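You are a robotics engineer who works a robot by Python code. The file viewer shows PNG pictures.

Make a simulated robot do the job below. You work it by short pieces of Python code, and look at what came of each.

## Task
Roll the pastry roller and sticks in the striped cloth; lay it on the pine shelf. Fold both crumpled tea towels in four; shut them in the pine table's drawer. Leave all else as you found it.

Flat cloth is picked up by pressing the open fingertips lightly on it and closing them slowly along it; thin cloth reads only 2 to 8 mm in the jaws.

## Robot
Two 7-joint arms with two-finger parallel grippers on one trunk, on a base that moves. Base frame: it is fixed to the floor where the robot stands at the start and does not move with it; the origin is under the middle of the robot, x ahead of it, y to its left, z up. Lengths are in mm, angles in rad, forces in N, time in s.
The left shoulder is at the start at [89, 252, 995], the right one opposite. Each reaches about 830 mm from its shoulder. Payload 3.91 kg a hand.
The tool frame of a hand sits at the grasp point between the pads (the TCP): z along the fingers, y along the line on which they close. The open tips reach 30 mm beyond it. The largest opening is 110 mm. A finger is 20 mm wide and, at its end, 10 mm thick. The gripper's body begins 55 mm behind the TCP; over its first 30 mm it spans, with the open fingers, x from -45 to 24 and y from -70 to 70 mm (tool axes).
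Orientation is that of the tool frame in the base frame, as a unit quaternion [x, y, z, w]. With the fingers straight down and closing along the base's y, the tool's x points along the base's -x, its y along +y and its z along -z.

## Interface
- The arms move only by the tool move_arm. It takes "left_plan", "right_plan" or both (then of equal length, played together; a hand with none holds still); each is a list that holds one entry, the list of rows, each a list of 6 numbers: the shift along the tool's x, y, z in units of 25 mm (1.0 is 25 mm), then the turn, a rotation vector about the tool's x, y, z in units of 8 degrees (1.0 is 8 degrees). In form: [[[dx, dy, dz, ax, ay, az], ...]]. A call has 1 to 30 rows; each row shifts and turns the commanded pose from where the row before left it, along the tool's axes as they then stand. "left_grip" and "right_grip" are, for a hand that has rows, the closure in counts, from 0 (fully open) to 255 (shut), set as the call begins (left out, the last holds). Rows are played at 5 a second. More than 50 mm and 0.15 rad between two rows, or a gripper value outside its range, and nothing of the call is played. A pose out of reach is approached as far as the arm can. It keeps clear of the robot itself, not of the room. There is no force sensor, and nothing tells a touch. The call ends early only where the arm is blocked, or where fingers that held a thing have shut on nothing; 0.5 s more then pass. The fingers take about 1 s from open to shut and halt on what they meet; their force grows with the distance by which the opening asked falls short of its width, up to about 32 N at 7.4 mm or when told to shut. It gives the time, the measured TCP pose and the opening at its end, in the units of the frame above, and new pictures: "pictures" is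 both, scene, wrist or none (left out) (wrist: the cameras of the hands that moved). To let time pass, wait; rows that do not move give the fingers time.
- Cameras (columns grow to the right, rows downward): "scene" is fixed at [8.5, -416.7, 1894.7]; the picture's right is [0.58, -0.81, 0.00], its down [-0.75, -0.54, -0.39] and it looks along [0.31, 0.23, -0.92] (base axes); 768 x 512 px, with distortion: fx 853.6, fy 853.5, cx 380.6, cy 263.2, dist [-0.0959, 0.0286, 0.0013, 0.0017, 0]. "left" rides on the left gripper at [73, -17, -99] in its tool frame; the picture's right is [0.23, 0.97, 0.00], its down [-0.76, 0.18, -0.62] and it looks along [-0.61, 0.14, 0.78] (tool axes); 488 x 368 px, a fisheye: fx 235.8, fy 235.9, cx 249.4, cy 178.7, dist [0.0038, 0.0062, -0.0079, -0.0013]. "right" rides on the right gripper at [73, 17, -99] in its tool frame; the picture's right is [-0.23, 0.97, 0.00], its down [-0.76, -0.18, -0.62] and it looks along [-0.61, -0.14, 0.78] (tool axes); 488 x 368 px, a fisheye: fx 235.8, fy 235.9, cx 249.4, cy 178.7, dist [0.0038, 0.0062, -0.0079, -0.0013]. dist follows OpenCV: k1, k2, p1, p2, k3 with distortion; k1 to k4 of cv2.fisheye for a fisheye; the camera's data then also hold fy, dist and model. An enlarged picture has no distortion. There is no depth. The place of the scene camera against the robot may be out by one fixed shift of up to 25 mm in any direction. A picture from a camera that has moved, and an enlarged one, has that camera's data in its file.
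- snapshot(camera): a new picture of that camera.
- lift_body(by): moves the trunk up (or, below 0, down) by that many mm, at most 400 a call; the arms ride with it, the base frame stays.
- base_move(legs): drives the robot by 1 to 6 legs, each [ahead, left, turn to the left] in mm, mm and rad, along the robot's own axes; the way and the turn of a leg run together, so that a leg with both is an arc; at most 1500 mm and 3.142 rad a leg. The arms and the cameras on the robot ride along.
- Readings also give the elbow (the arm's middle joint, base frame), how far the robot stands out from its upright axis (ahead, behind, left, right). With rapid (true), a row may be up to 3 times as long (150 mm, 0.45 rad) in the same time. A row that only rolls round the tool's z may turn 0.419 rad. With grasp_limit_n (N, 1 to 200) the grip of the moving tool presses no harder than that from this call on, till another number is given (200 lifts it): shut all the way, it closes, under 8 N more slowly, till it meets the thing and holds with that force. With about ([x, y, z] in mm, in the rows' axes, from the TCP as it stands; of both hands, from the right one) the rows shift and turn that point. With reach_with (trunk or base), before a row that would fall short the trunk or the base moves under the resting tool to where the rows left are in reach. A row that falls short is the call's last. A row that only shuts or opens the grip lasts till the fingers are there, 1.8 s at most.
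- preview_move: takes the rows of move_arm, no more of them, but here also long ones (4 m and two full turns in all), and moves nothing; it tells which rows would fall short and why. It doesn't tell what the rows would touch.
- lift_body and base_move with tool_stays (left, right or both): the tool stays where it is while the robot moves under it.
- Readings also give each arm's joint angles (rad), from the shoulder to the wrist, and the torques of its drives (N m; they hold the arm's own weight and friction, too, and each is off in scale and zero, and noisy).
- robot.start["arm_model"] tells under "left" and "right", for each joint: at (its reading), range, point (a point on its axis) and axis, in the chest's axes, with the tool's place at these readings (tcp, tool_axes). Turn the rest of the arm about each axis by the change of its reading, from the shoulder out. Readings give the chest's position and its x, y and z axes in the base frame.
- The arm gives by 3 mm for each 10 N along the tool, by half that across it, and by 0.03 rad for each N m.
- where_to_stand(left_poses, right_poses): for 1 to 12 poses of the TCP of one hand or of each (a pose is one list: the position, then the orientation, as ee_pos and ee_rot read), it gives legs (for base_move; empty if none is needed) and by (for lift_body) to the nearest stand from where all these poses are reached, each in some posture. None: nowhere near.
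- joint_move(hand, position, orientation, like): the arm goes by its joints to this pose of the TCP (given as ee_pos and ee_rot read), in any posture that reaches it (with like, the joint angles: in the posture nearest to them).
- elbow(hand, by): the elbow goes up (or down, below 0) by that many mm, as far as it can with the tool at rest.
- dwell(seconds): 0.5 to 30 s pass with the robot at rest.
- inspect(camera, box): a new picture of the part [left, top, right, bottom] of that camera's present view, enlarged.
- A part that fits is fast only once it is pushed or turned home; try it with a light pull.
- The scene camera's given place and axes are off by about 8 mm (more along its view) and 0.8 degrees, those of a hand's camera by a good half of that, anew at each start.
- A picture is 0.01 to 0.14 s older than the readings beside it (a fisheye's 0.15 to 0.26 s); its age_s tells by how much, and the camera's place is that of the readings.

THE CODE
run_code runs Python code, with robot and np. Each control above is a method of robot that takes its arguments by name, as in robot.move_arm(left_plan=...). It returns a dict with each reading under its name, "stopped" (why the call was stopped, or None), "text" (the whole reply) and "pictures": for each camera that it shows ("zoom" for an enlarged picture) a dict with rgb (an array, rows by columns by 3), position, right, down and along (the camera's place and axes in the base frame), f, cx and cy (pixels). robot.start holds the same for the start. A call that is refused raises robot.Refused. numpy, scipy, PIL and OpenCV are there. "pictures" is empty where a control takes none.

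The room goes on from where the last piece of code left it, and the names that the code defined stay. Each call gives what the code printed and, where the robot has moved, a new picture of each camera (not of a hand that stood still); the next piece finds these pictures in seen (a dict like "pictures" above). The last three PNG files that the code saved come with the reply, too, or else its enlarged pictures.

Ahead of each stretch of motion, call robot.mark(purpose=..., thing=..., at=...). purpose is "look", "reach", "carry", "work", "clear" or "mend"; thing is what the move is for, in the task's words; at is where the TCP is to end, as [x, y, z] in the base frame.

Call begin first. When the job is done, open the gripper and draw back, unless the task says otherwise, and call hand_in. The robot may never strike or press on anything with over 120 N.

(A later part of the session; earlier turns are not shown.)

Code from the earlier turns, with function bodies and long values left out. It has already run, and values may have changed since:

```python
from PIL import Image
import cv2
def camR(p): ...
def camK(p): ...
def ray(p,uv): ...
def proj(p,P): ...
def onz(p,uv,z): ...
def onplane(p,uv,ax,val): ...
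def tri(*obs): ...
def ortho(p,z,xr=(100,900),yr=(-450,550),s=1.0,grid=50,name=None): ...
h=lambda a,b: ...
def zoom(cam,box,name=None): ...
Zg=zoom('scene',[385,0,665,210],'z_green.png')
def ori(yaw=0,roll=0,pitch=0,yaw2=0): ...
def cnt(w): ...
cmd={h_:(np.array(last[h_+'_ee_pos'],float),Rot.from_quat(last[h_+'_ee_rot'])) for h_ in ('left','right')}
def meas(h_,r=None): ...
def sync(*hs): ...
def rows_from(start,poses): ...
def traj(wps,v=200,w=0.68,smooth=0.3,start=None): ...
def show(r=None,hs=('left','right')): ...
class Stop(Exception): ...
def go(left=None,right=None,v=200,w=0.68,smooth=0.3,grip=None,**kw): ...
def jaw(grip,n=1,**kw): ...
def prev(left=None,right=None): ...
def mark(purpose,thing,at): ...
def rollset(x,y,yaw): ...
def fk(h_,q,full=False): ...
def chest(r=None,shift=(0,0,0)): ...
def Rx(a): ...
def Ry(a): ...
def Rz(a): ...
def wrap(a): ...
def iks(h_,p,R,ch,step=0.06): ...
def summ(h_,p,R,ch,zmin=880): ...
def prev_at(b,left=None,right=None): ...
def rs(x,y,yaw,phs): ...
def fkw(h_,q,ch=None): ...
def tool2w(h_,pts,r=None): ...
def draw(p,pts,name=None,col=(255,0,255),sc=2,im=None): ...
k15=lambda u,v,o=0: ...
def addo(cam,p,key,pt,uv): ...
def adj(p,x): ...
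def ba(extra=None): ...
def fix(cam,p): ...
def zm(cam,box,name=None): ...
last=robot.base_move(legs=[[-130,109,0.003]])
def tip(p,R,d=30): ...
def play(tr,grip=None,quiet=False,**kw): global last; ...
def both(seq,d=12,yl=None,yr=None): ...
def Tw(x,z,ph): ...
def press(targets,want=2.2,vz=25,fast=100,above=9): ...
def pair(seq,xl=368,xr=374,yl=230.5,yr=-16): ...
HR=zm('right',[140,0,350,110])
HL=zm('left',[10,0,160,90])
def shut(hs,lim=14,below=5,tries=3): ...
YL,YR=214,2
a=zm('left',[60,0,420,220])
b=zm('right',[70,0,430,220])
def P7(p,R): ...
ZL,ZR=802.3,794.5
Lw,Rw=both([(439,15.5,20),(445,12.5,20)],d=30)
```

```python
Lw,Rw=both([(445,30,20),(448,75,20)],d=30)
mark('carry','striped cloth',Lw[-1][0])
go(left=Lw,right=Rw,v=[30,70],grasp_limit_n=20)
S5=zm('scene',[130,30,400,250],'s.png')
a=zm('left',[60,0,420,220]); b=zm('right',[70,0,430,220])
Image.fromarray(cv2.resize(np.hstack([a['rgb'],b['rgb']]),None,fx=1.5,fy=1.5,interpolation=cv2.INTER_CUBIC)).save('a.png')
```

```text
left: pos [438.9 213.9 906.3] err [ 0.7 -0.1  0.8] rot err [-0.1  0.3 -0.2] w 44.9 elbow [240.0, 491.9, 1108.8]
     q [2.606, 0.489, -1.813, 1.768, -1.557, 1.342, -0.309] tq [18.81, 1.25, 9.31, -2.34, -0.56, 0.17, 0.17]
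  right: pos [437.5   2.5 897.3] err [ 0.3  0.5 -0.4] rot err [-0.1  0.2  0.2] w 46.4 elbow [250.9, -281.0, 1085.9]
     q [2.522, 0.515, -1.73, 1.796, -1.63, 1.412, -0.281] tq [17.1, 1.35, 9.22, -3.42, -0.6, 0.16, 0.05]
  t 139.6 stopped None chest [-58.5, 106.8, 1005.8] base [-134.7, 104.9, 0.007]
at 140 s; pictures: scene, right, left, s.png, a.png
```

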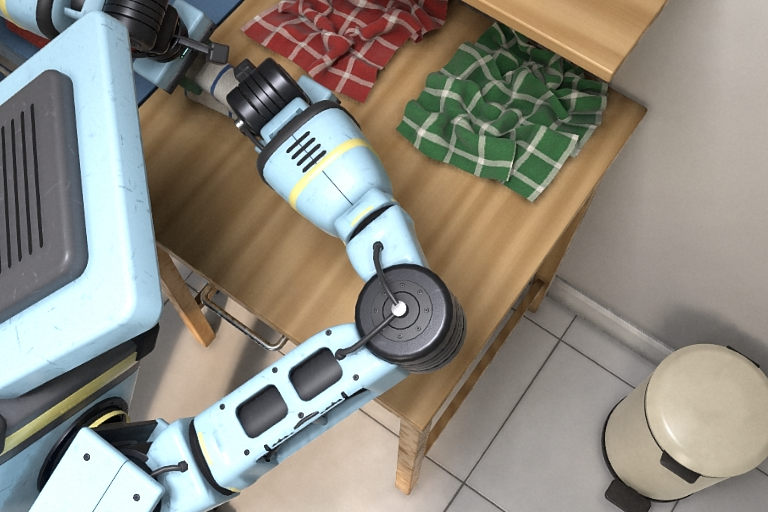

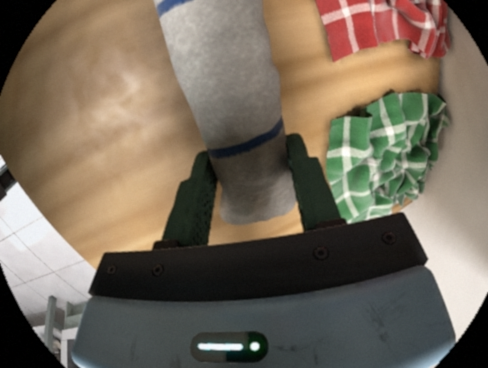

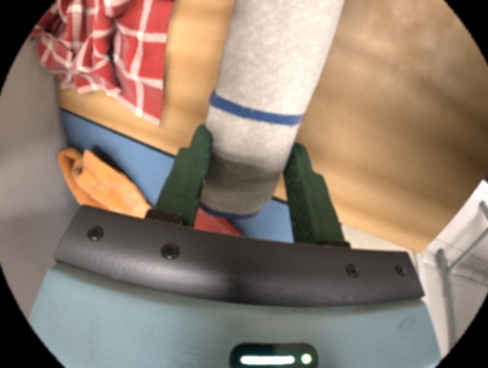

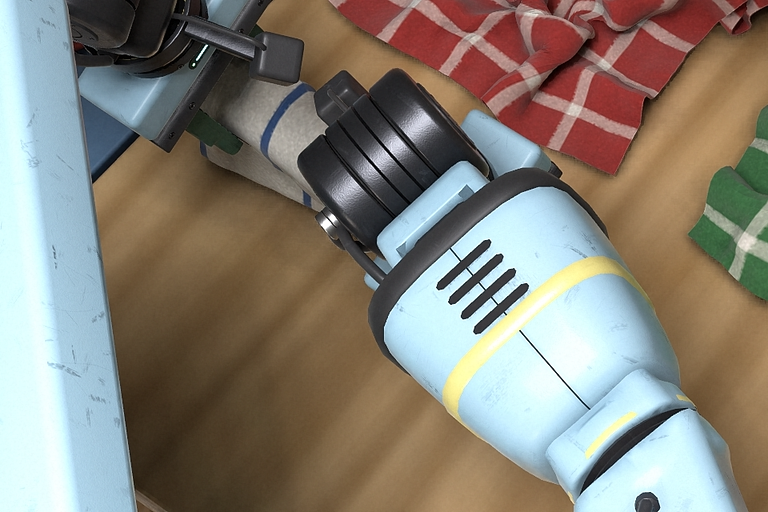

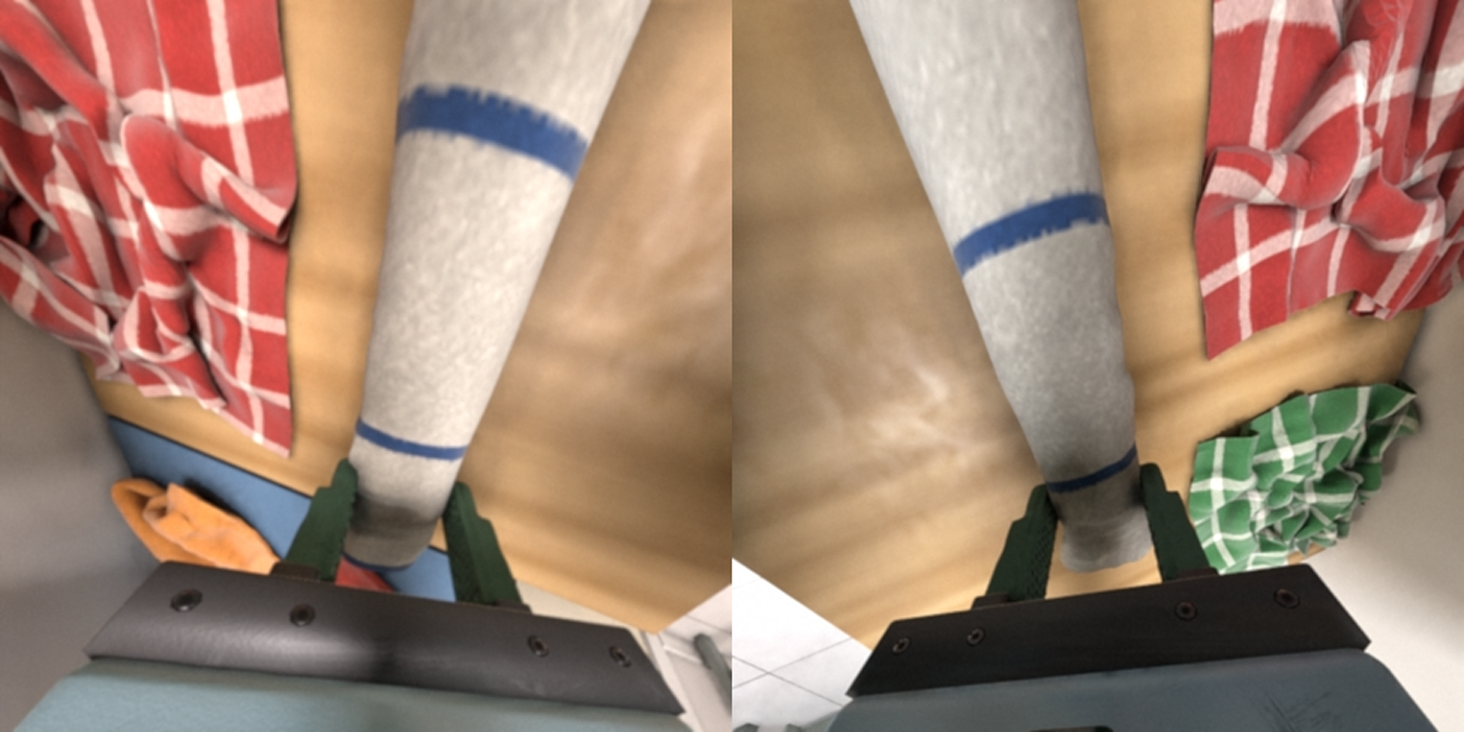

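```python
mark('carry','striped cloth',(438,214,1136))
last=robot.lift_body(by=230); print(last['text']); sync()
```

```text
t: 143.4
left_ee_pos: [439.5, 214.3, 1134.2]
left_ee_rot: [0.697, -0.696, 0.123, -0.121]
left_width: 44.9
left_joint angles: [1.981, 0.426, -1.55, 1.511, -1.737, 1.499, -0.487]
left_joint torques: [20.6, 0.53, 9.84, -0.09, -0.3, -0.19, 0.08]
left_elbow: [206.1, 470.9, 1280.1]
right_ee_pos: [438.3, 2.2, 1124.9]
right_ee_rot: [0.696, 0.697, 0.12, 0.12]
right_width: 46.2
right_joint angles: [1.948, 0.442, -1.527, 1.536, -1.766, 1.515, -0.469]
right_joint torques: [19.11, 0.68, 9.87, -1.55, -0.3, -0.1, 0.04]
right_elbow: [210.9, -258.1, 1270.0]
trunk travel left (down, up): [-484.0, 30.0]
robot x, y, heading: [-134.6, 104.9, 0.007]
stands out: [610.0, 280.0, 430.0, 430.0]
chest position: [-121.2, 106.6, 1235.2]
chest axes: [[0.968, 0.0078, -0.2507], [-0.008, 1.0, -0.0001], [0.2507, 0.0021, 0.9681]]
at 143 s; pictures: scene, right, left
```

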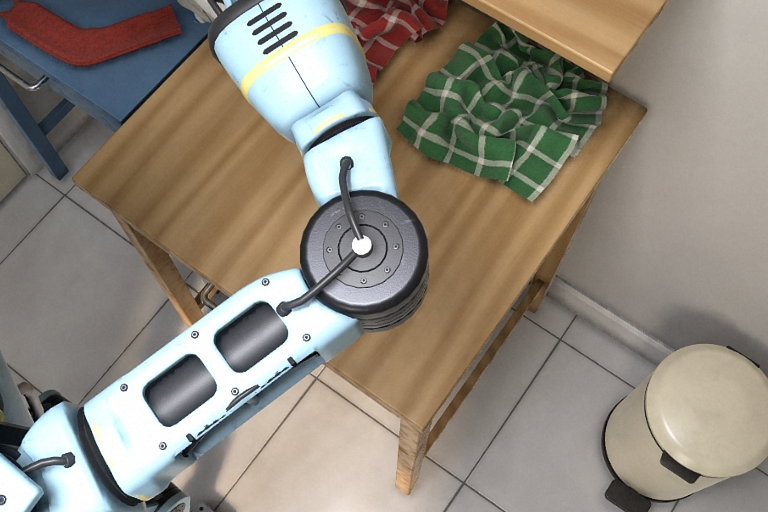

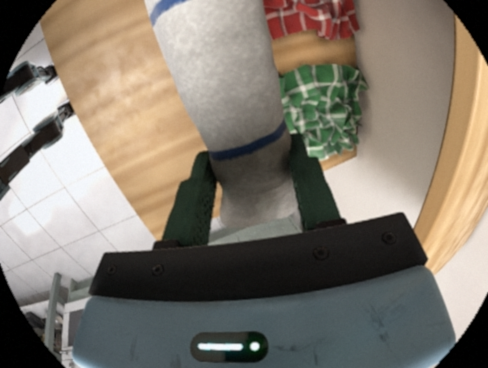

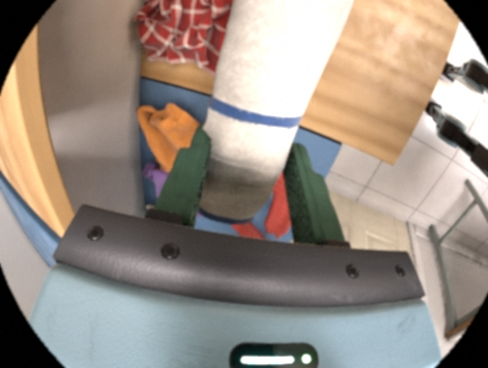

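```python
Ls0=zm('left',[0,20,130,280]); Rs0=zm('right',[370,0,488,290])
def bothz(seq,yl,yr,d=30):
    return [tip((x+0.5,yl,z+ZL-798),ori(90,pitch=ph),d) for x,z,ph in seq],[tip((x-0.5,yr,z+ZR-798),ori(-90,pitch=ph),d) for x,z,ph in seq]
Lw,Rw=bothz([(455,1200,26),(470,1262,30)],214,2)
prev(Lw,Rw)
mark('carry','striped cloth',Lw[-1][0])
go(left=Lw,right=Rw,v=140)
Ls1=zm('left',[0,0,230,250]); Rs1=zm('right',[260,0,488,250])
Image.fromarray(cv2.resize(np.hstack([Ls0['rgb'],Rs0['rgb']]),None,fx=1.5,fy=1.5,interpolation=cv2.INTER_CUBIC)).save('a.png')
Image.fromarray(cv2.resize(np.hstack([Ls1['rgb'],Rs1['rgb']]),None,fx=1.5,fy=1.5,interpolation=cv2.INTER_CUBIC)).save('b.png')
Image.fromarray(np.hstack([ortho(Ls1,1190,xr=(480,900),yr=(-350,400),s=1.1),ortho(Rs1,1190,xr=(480,900),yr=(-350,400),s=1.1)])).save('c.png')
```

```text
every row is in reach
  left: pos [ 455.   213.2 1294.1] err [-0.5 -0.8  1.8] rot err [ 0.3 -0.1 -0.1] w 44.7 elbow [192.1, 450.0, 1354.0]
     q [2.204, 0.358, -1.449, 1.347, -1.717, 1.609, -0.602] tq [20.6, 0.62, 8.65, -0.97, -0.57, -0.57, 0.25]
  right: pos [ 453.7    1.9 1286.8] err [-0.8 -0.1  2.3] rot err [-0.  -0.1 -0.2] w 46.2 elbow [198.2, -239.8, 1344.9]
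     q [2.176, 0.382, -1.424, 1.389, -1.747, 1.628, -0.571] tq [19.21, -0.71, 9.22, -2.53, -0.34, -0.39, 0.0]
  t 148.0 stopped None chest [-122.1, 106.3, 1235.2] base [-134.7, 104.9, 0.007]
at 148 s; pictures: scene, right, left, a.png, b.png, c.png
```

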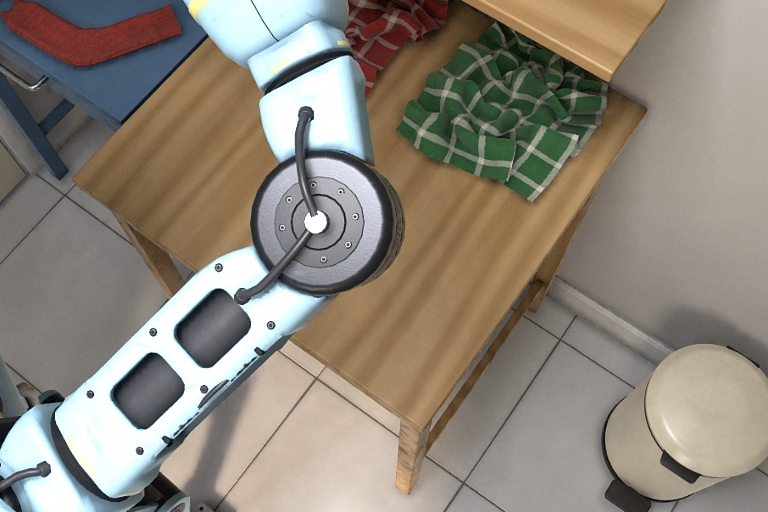

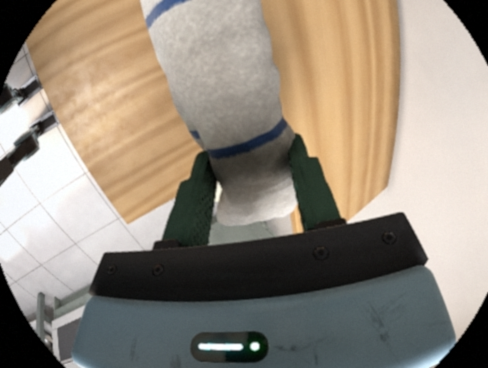

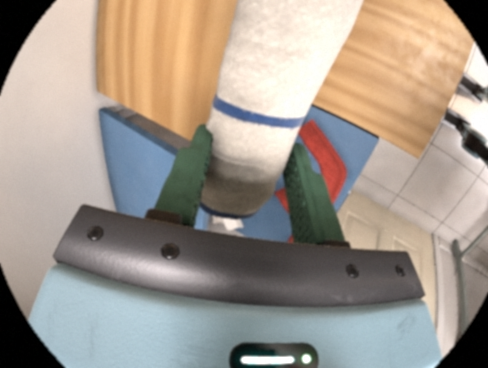

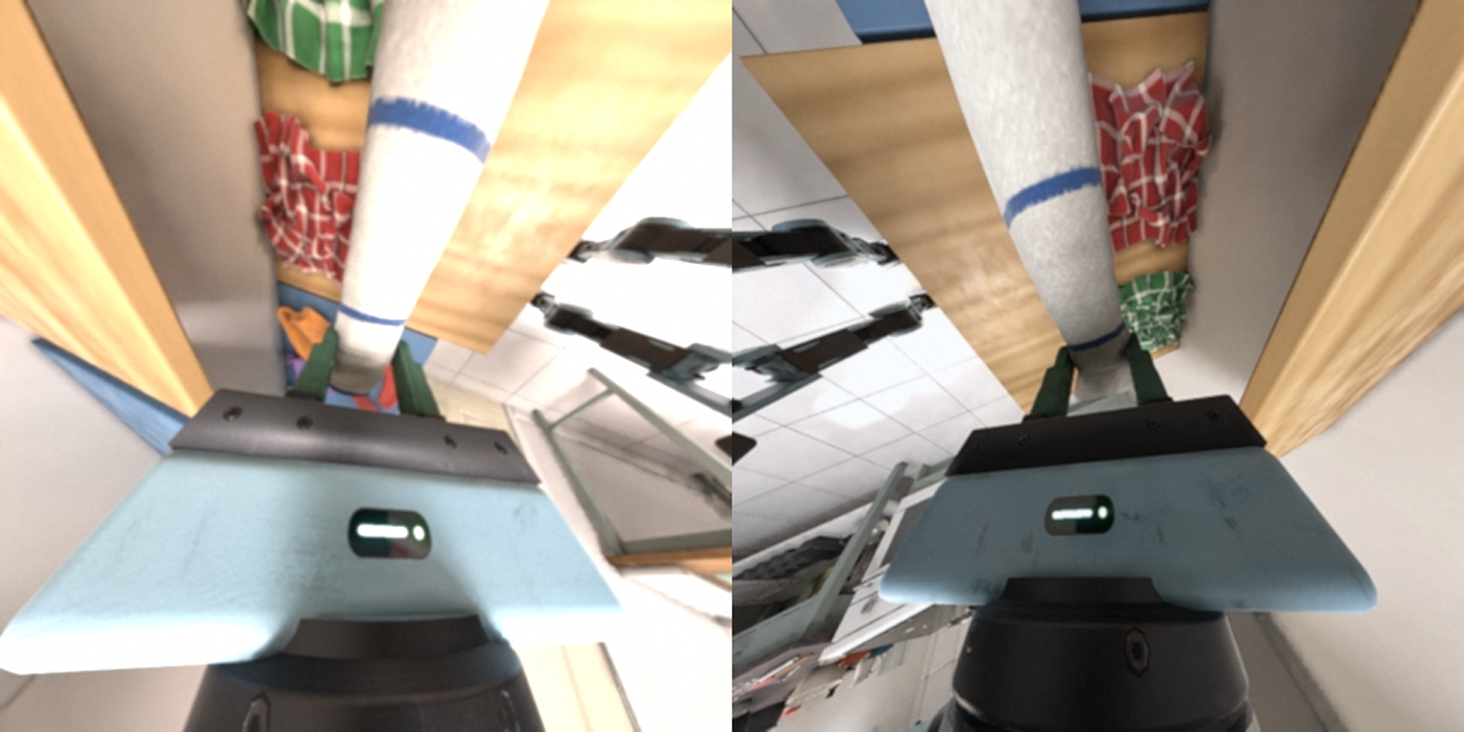

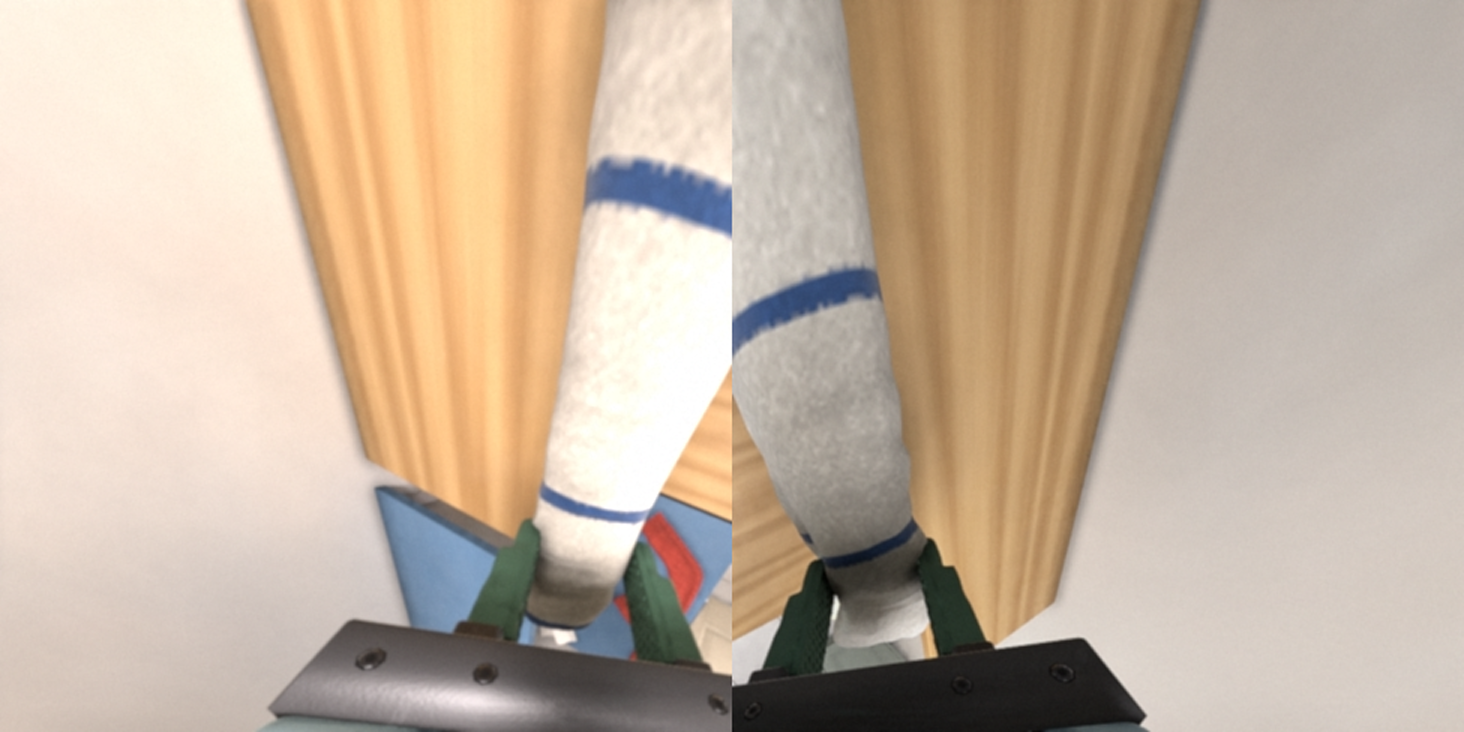

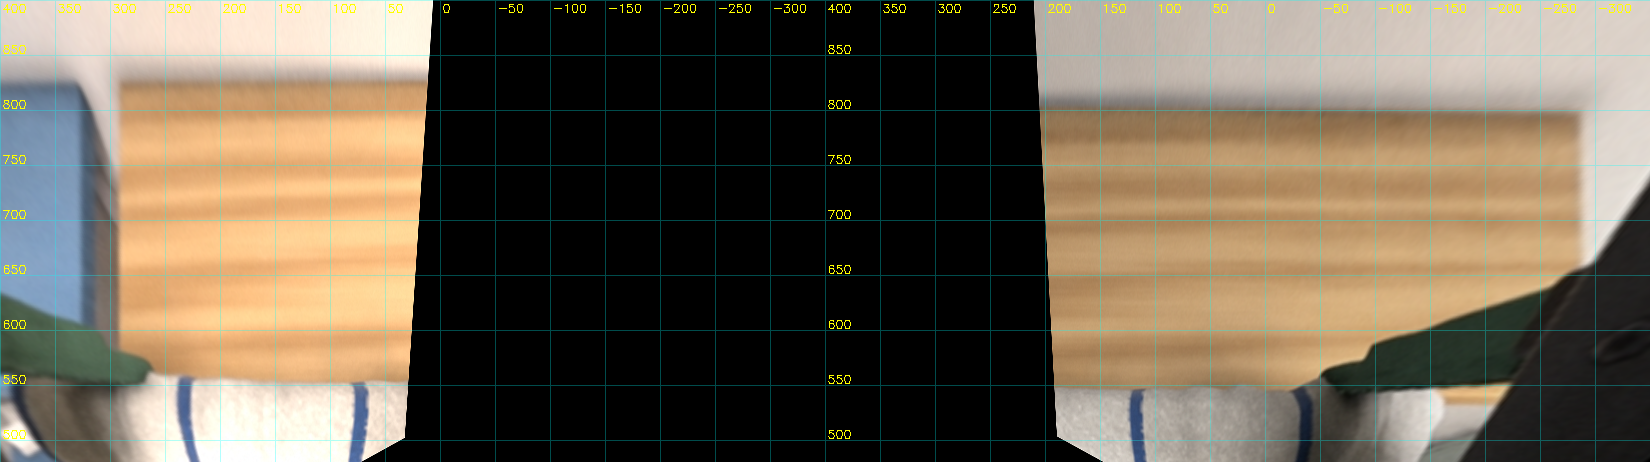

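```python
print('shelf corner',onz(fix('scene',Zg),[(585,192)],1182).round(0),onz(fix('scene',Zg),[(585,203)],1162).round(0))
mark('carry','striped cloth',(635,109,1232))
last=robot.base_move(legs=[[85,-106,-0.007]]); sync(); show()
yl,yr=cmd['left'][0][1],cmd['right'][0][1]; ym=(yl+yr)/2
Lw,Rw=bothz([(580,1242,30),(612,1222,30),(642,1210,30),(650,1204,30)],ym+106,ym-106)
prev(Lw,Rw)
go(left=Lw,right=Rw,v=[70,70,60,30])
a=zm('left',[60,0,420,220]); b=zm('right',[70,0,430,220])
Image.fromarray(cv2.resize(np.hstack([a['rgb'],b['rgb']]),None,fx=1.5,fy=1.5,interpolation=cv2.INTER_CUBIC)).save('a.png')
```

```text
shelf corner [[ 547. -311. 1182.]] [[ 557. -310. 1162.]]
  left: pos [ 542.8  105.  1293.9] err [0. 0. 0.] rot err [0. 0. 0.] w 44.7 elbow [281.0, 343.0, 1353.9]
     q [2.204, 0.358, -1.449, 1.349, -1.717, 1.609, -0.602] tq [20.35, 0.21, 8.84, -1.12, -0.53, -0.59, 0.16]
  right: pos [ 540.2 -106.2 1286.9] err [0. 0. 0.] rot err [0. 0. 0.] w 46.2 elbow [283.8, -346.1, 1345.0]
     q [2.176, 0.382, -1.424, 1.389, -1.745, 1.628, -0.571] tq [18.61, -0.05, 9.19, -2.41, -0.44, -0.45, 0.01]
  t 153.8 stopped None chest [-35.0, 0.8, 1235.3] base [-48.7, -0.7, 0.008]
every row is in reach
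  left: pos [ 633.1  106.1 1236.2] err [-2.4  0.7  1.9] rot err [ 0.   0.  -0.2] w 44.7 elbow [303.9, 286.1, 1318.9]
     q [2.084, 0.185, -1.497, 0.913, -1.787, 1.433, -0.845] tq [20.83, 0.14, 6.17, -0.05, -0.22, -0.23, 0.08]
  right: pos [ 629.6 -106.2 1235.7] err [-4.9  0.4  9.2] rot err [0.2 0.1 0.1] w 46.2 elbow [305.8, -292.2, 1314.9]
     q [2.07, 0.216, -1.468, 0.958, -1.812, 1.454, -0.824] tq [10.6, 0.58, 2.77, -2.36, -0.12, -0.1, 0.1]
  t 156.5 stopped None chest [-38.1, 1.2, 1235.9] base [-48.8, -0.7, 0.008]
at 157 s; pictures: scene, right, left, a.png
```

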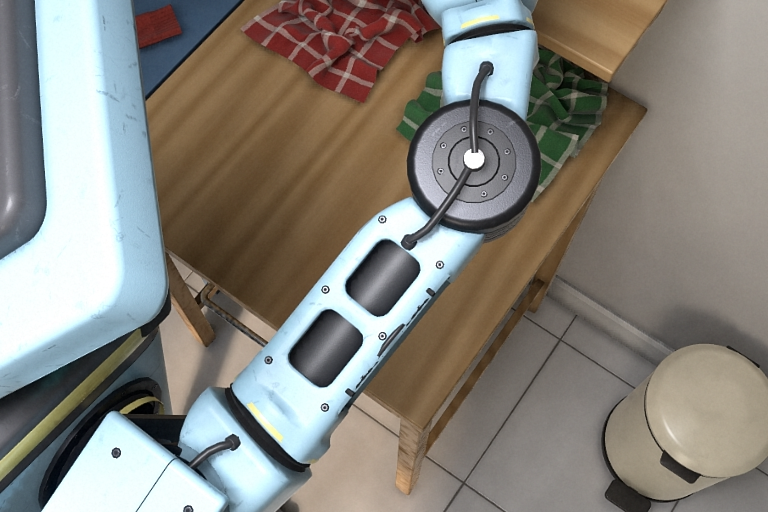

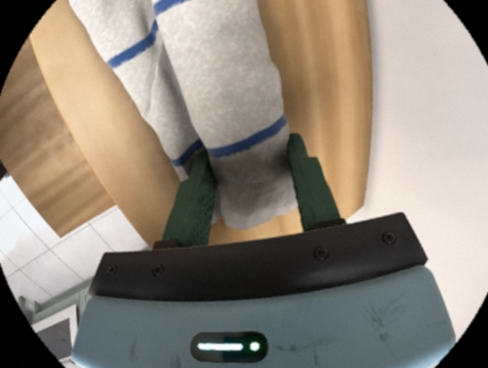

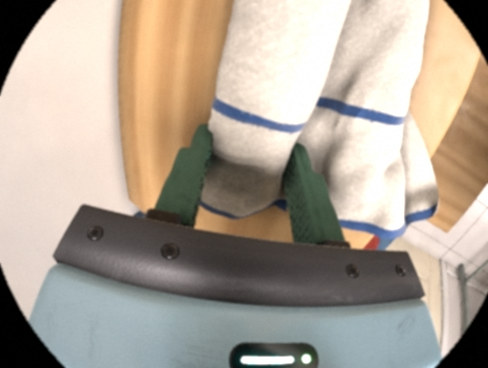

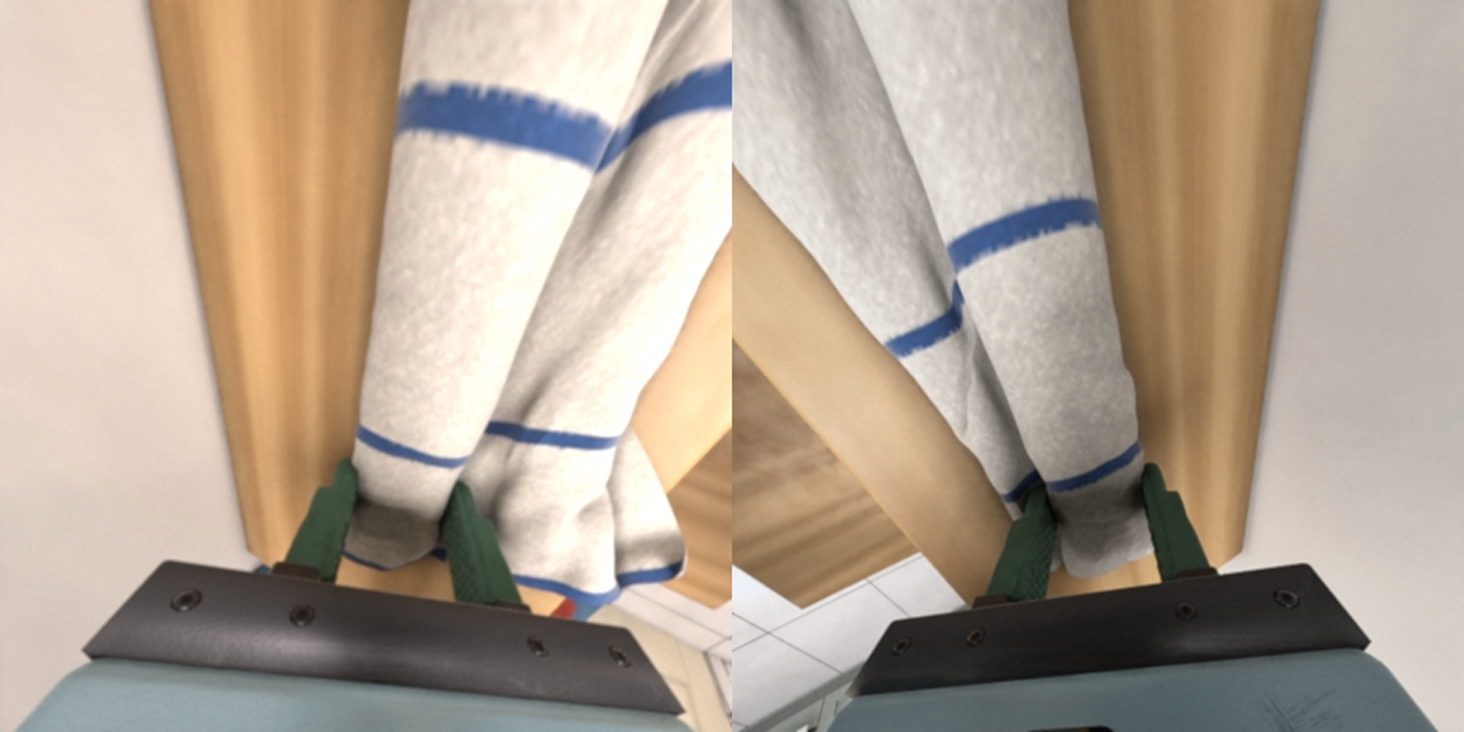

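```python
a2=zm('left',[230,0,488,270]); b2=zm('right',[0,0,260,250])
Image.fromarray(cv2.resize(np.hstack([a2['rgb'],b2['rgb']]),None,fx=1.6,fy=1.6,interpolation=cv2.INTER_CUBIC)).save('a.png')
Image.fromarray(np.hstack([ortho(a2,1195,xr=(510,690),yr=(-70,190),s=3,grid=20),ortho(b2,1192,xr=(510,690),yr=(-190,70),s=3,grid=20)])).save('b.png')
go(left=[(meas('left')[0]+[0,0,1],None)],right=[(meas('right')[0]+[1,0,0.5],None)],v=40,smooth=0.1)
```

```text
left: pos [ 632.2  105.1 1245.8] err [-0.9 -1.   8.6] rot err [-0.1 -1.5  0.2] w 20.4 elbow [302.2, 291.0, 1324.0]
     q [2.101, 0.201, -1.497, 0.951, -1.799, 1.431, -0.813] tq [17.44, 1.51, 4.86, -0.4, -0.18, 0.04, 0.06]
  right: pos [ 629.5 -106.3 1238.1] err [-1.1 -0.1  1.9] rot err [-0.1 -0.3  0.1] w 16.2 elbow [305.0, -294.0, 1317.1]
     q [2.079, 0.222, -1.47, 0.976, -1.815, 1.457, -0.817] tq [20.08, 1.2, 7.22, -1.44, -0.51, -0.38, 0.03]
  t 161.5 stopped stopped in row 2 (right hand): the held thing left the tool; the commanded pose is now the measured one chest [-35.7, 1.0, 1235.3] base [-48.7, -0.7, 0.008]
[]
Traceback (most recent call last):
  File "code58", line 5, in <module>
    go(left=[(meas('left')[0]+[0,0,1],None)],right=[(meas('right')[0]+[1,0,0.5],None)],v=40,smooth=0.1)
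    ~~^^^^^^^^^^^^^^^^^^^^^^^^^^^^^^^^^^^^^^^^^^^^^^^^^^^^^^^^^^^^^^^^^^^^^^^^^^^^^^^^^^^^^^^^^^^^^^^^^
  File "code8", line 74, in go
    return play(traj(wps,v,w,smooth),grip,**kw)
  File "code35", line 14, in play
    show(r,hs); print(notes); sync(*hs); raise Stop(r['stopped'] or notes[0])
                                         ^^^^^^^^^^^^^^^^^^^^^^^^^^^^^^^^^^^^
Stop: stopped in row 2 (right hand): the held thing left the tool; the commanded pose is now the measured one
at 162 s; pictures: scene, right, left, a.png, b.png
```

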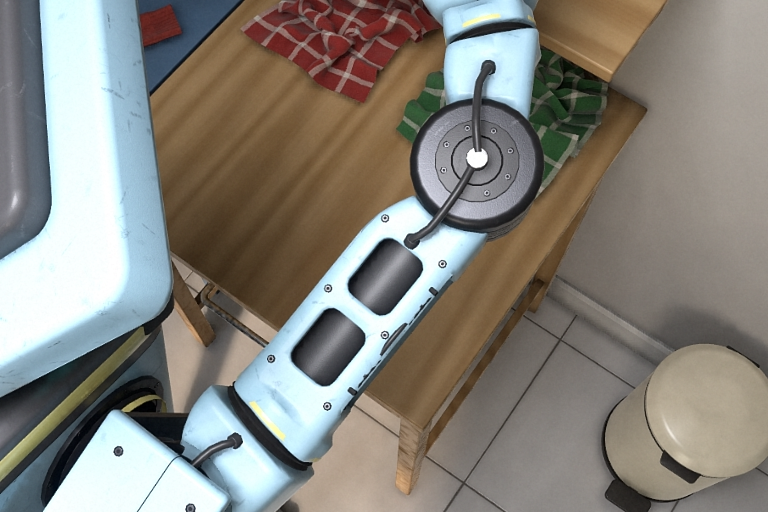

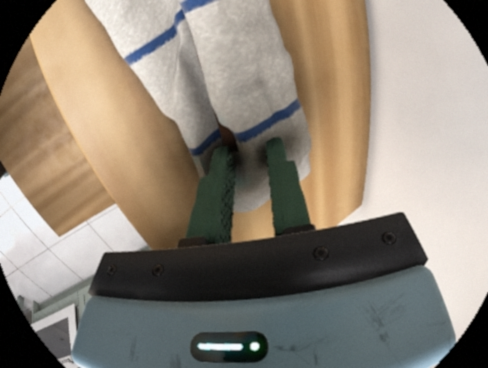

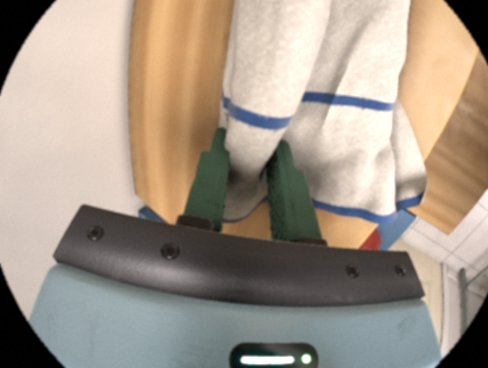

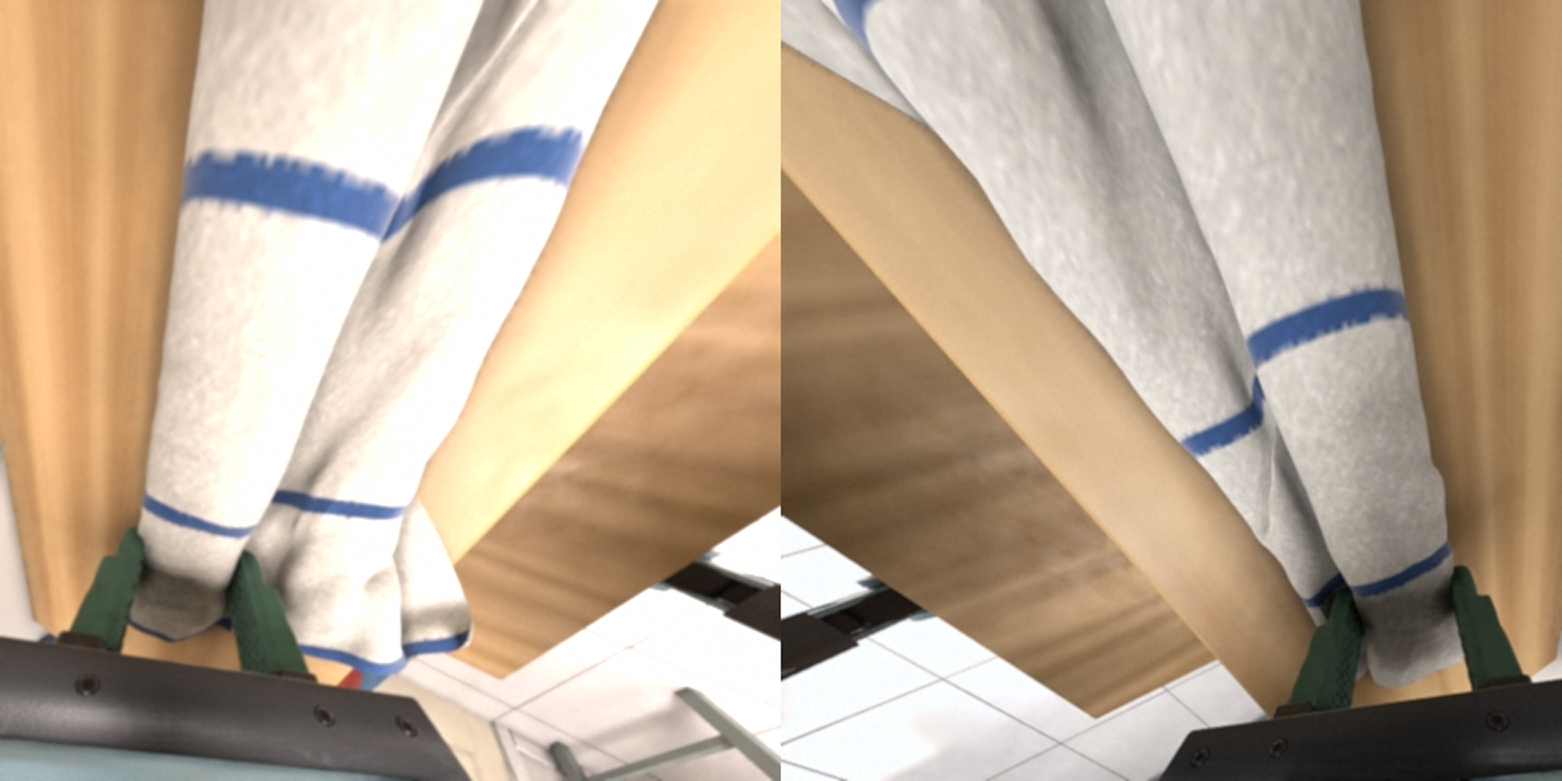

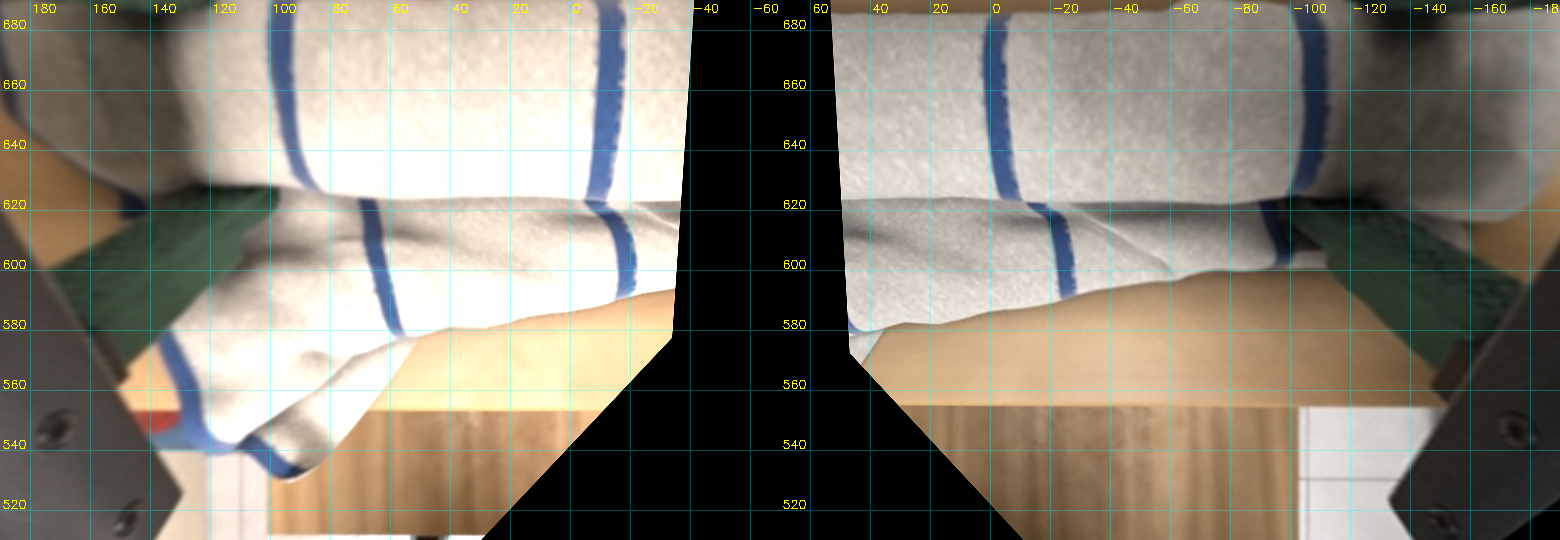

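```python
r=robot.snapshot(camera='left'); print(r['text'][:900])
a2=zm('left',[170,30,340,230]); b2=zm('right',[160,40,330,230])
Image.fromarray(cv2.resize(np.hstack([a2['rgb'],b2['rgb']]),None,fx=1.6,fy=1.6,interpolation=cv2.INTER_CUBIC)).save('a.png')
a3=zm('left',[200,0,488,270]); b3=zm('right',[40,0,330,250])
Image.fromarray(cv2.resize(np.hstack([a3['rgb'],b3['rgb']]),None,fx=1.6,fy=1.6,interpolation=cv2.INTER_CUBIC)).save('b.png')
```

```text
taken
at 164 s; pictures: a.png, b.png
```

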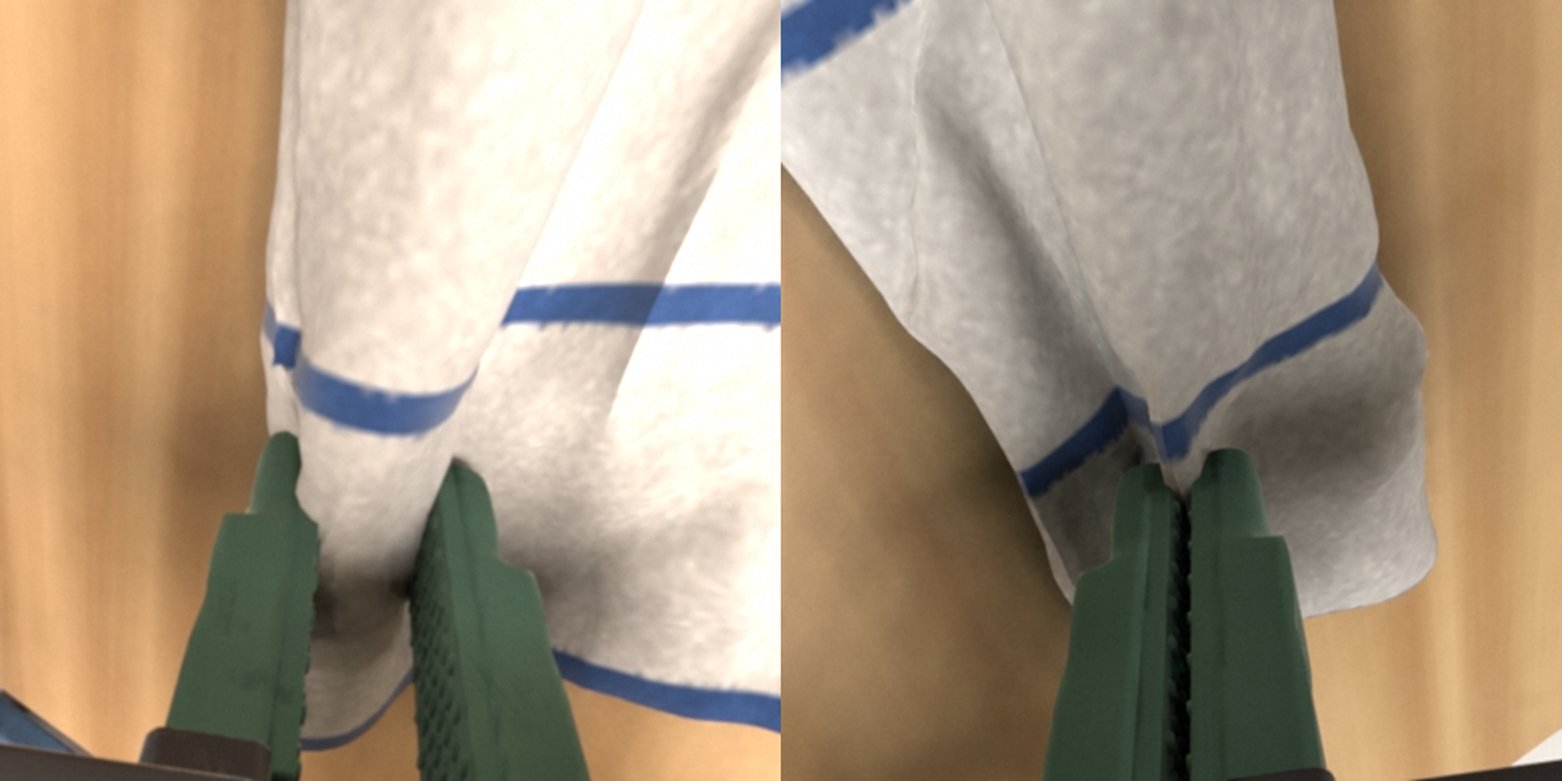

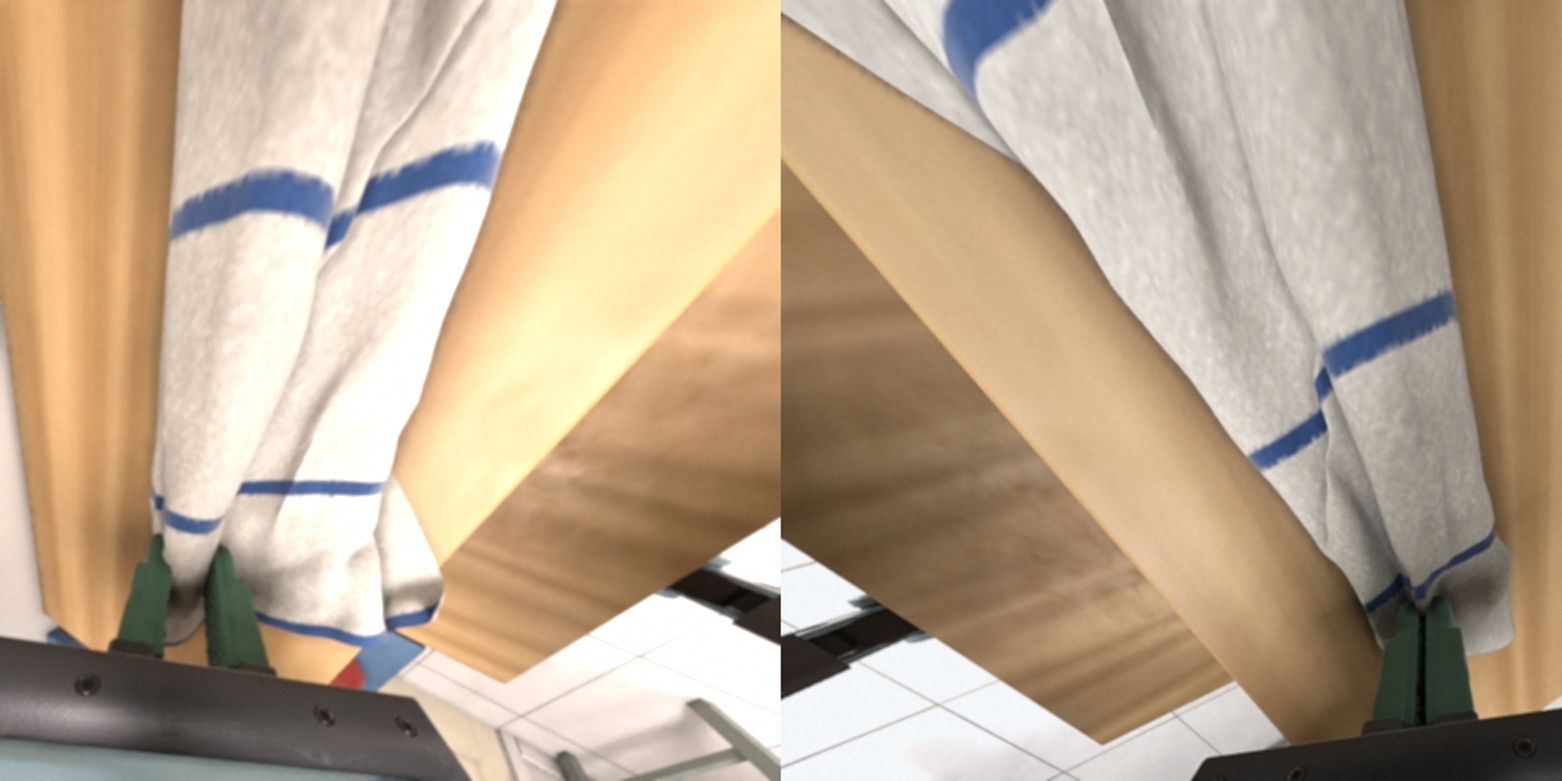

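```python
sync()
mark('clear','striped cloth',(600,105,1300))
go(left=[(cmd['left'][0]+[0,0,1],None)],right=[(cmd['right'][0]+[0,0,2],None)],v=20,smooth=0.1,grip={'left':40,'right':28},quiet=True)
Lw,Rw=bothz([(630,1245,30),(605,1275,28)],108,-108)
go(left=Lw,right=Rw,v=[80,120])
a=zm('left',[100,0,460,240]); b=zm('right',[30,0,390,240])
Image.fromarray(cv2.resize(np.hstack([a['rgb'],b['rgb']]),None,fx=1.6,fy=1.6,interpolation=cv2.INTER_CUBIC)).save('a.png')
Image.fromarray(np.hstack([ortho(a,1197,xr=(510,730),yr=(-70,190),s=3,grid=20),ortho(b,1195,xr=(510,730),yr=(-190,70),s=3,grid=20)])).save('b.png')
S5=zm('scene',[400,0,680,120],'s.png')
```

```text
left: pos [ 593.1  108.8 1302.6] err [ 1.7  0.8 -3.2] rot err [0.1 0.4 0. ] w 39.9 elbow [289.9, 298.0, 1354.8]
     q [2.199, 0.222, -1.45, 0.99, -1.71, 1.595, -0.815] tq [20.66, 0.47, 7.16, -0.89, -0.35, -0.35, 0.07]
  right: pos [ 591.3 -108.3 1297.1] err [ 0.9 -0.3 -0.9] rot err [0.1 0.1 0. ] w 27.9 elbow [293.1, -303.0, 1348.9]
     q [2.176, 0.25, -1.424, 1.038, -1.74, 1.602, -0.791] tq [19.0, 0.39, 7.24, -2.18, -0.32, -0.24, -0.06]
  t 166.3 stopped None chest [-35.2, 1.1, 1235.3] base [-48.7, -0.7, 0.008]
at 166 s; pictures: scene, right, left, a.png, b.png, s.png
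```

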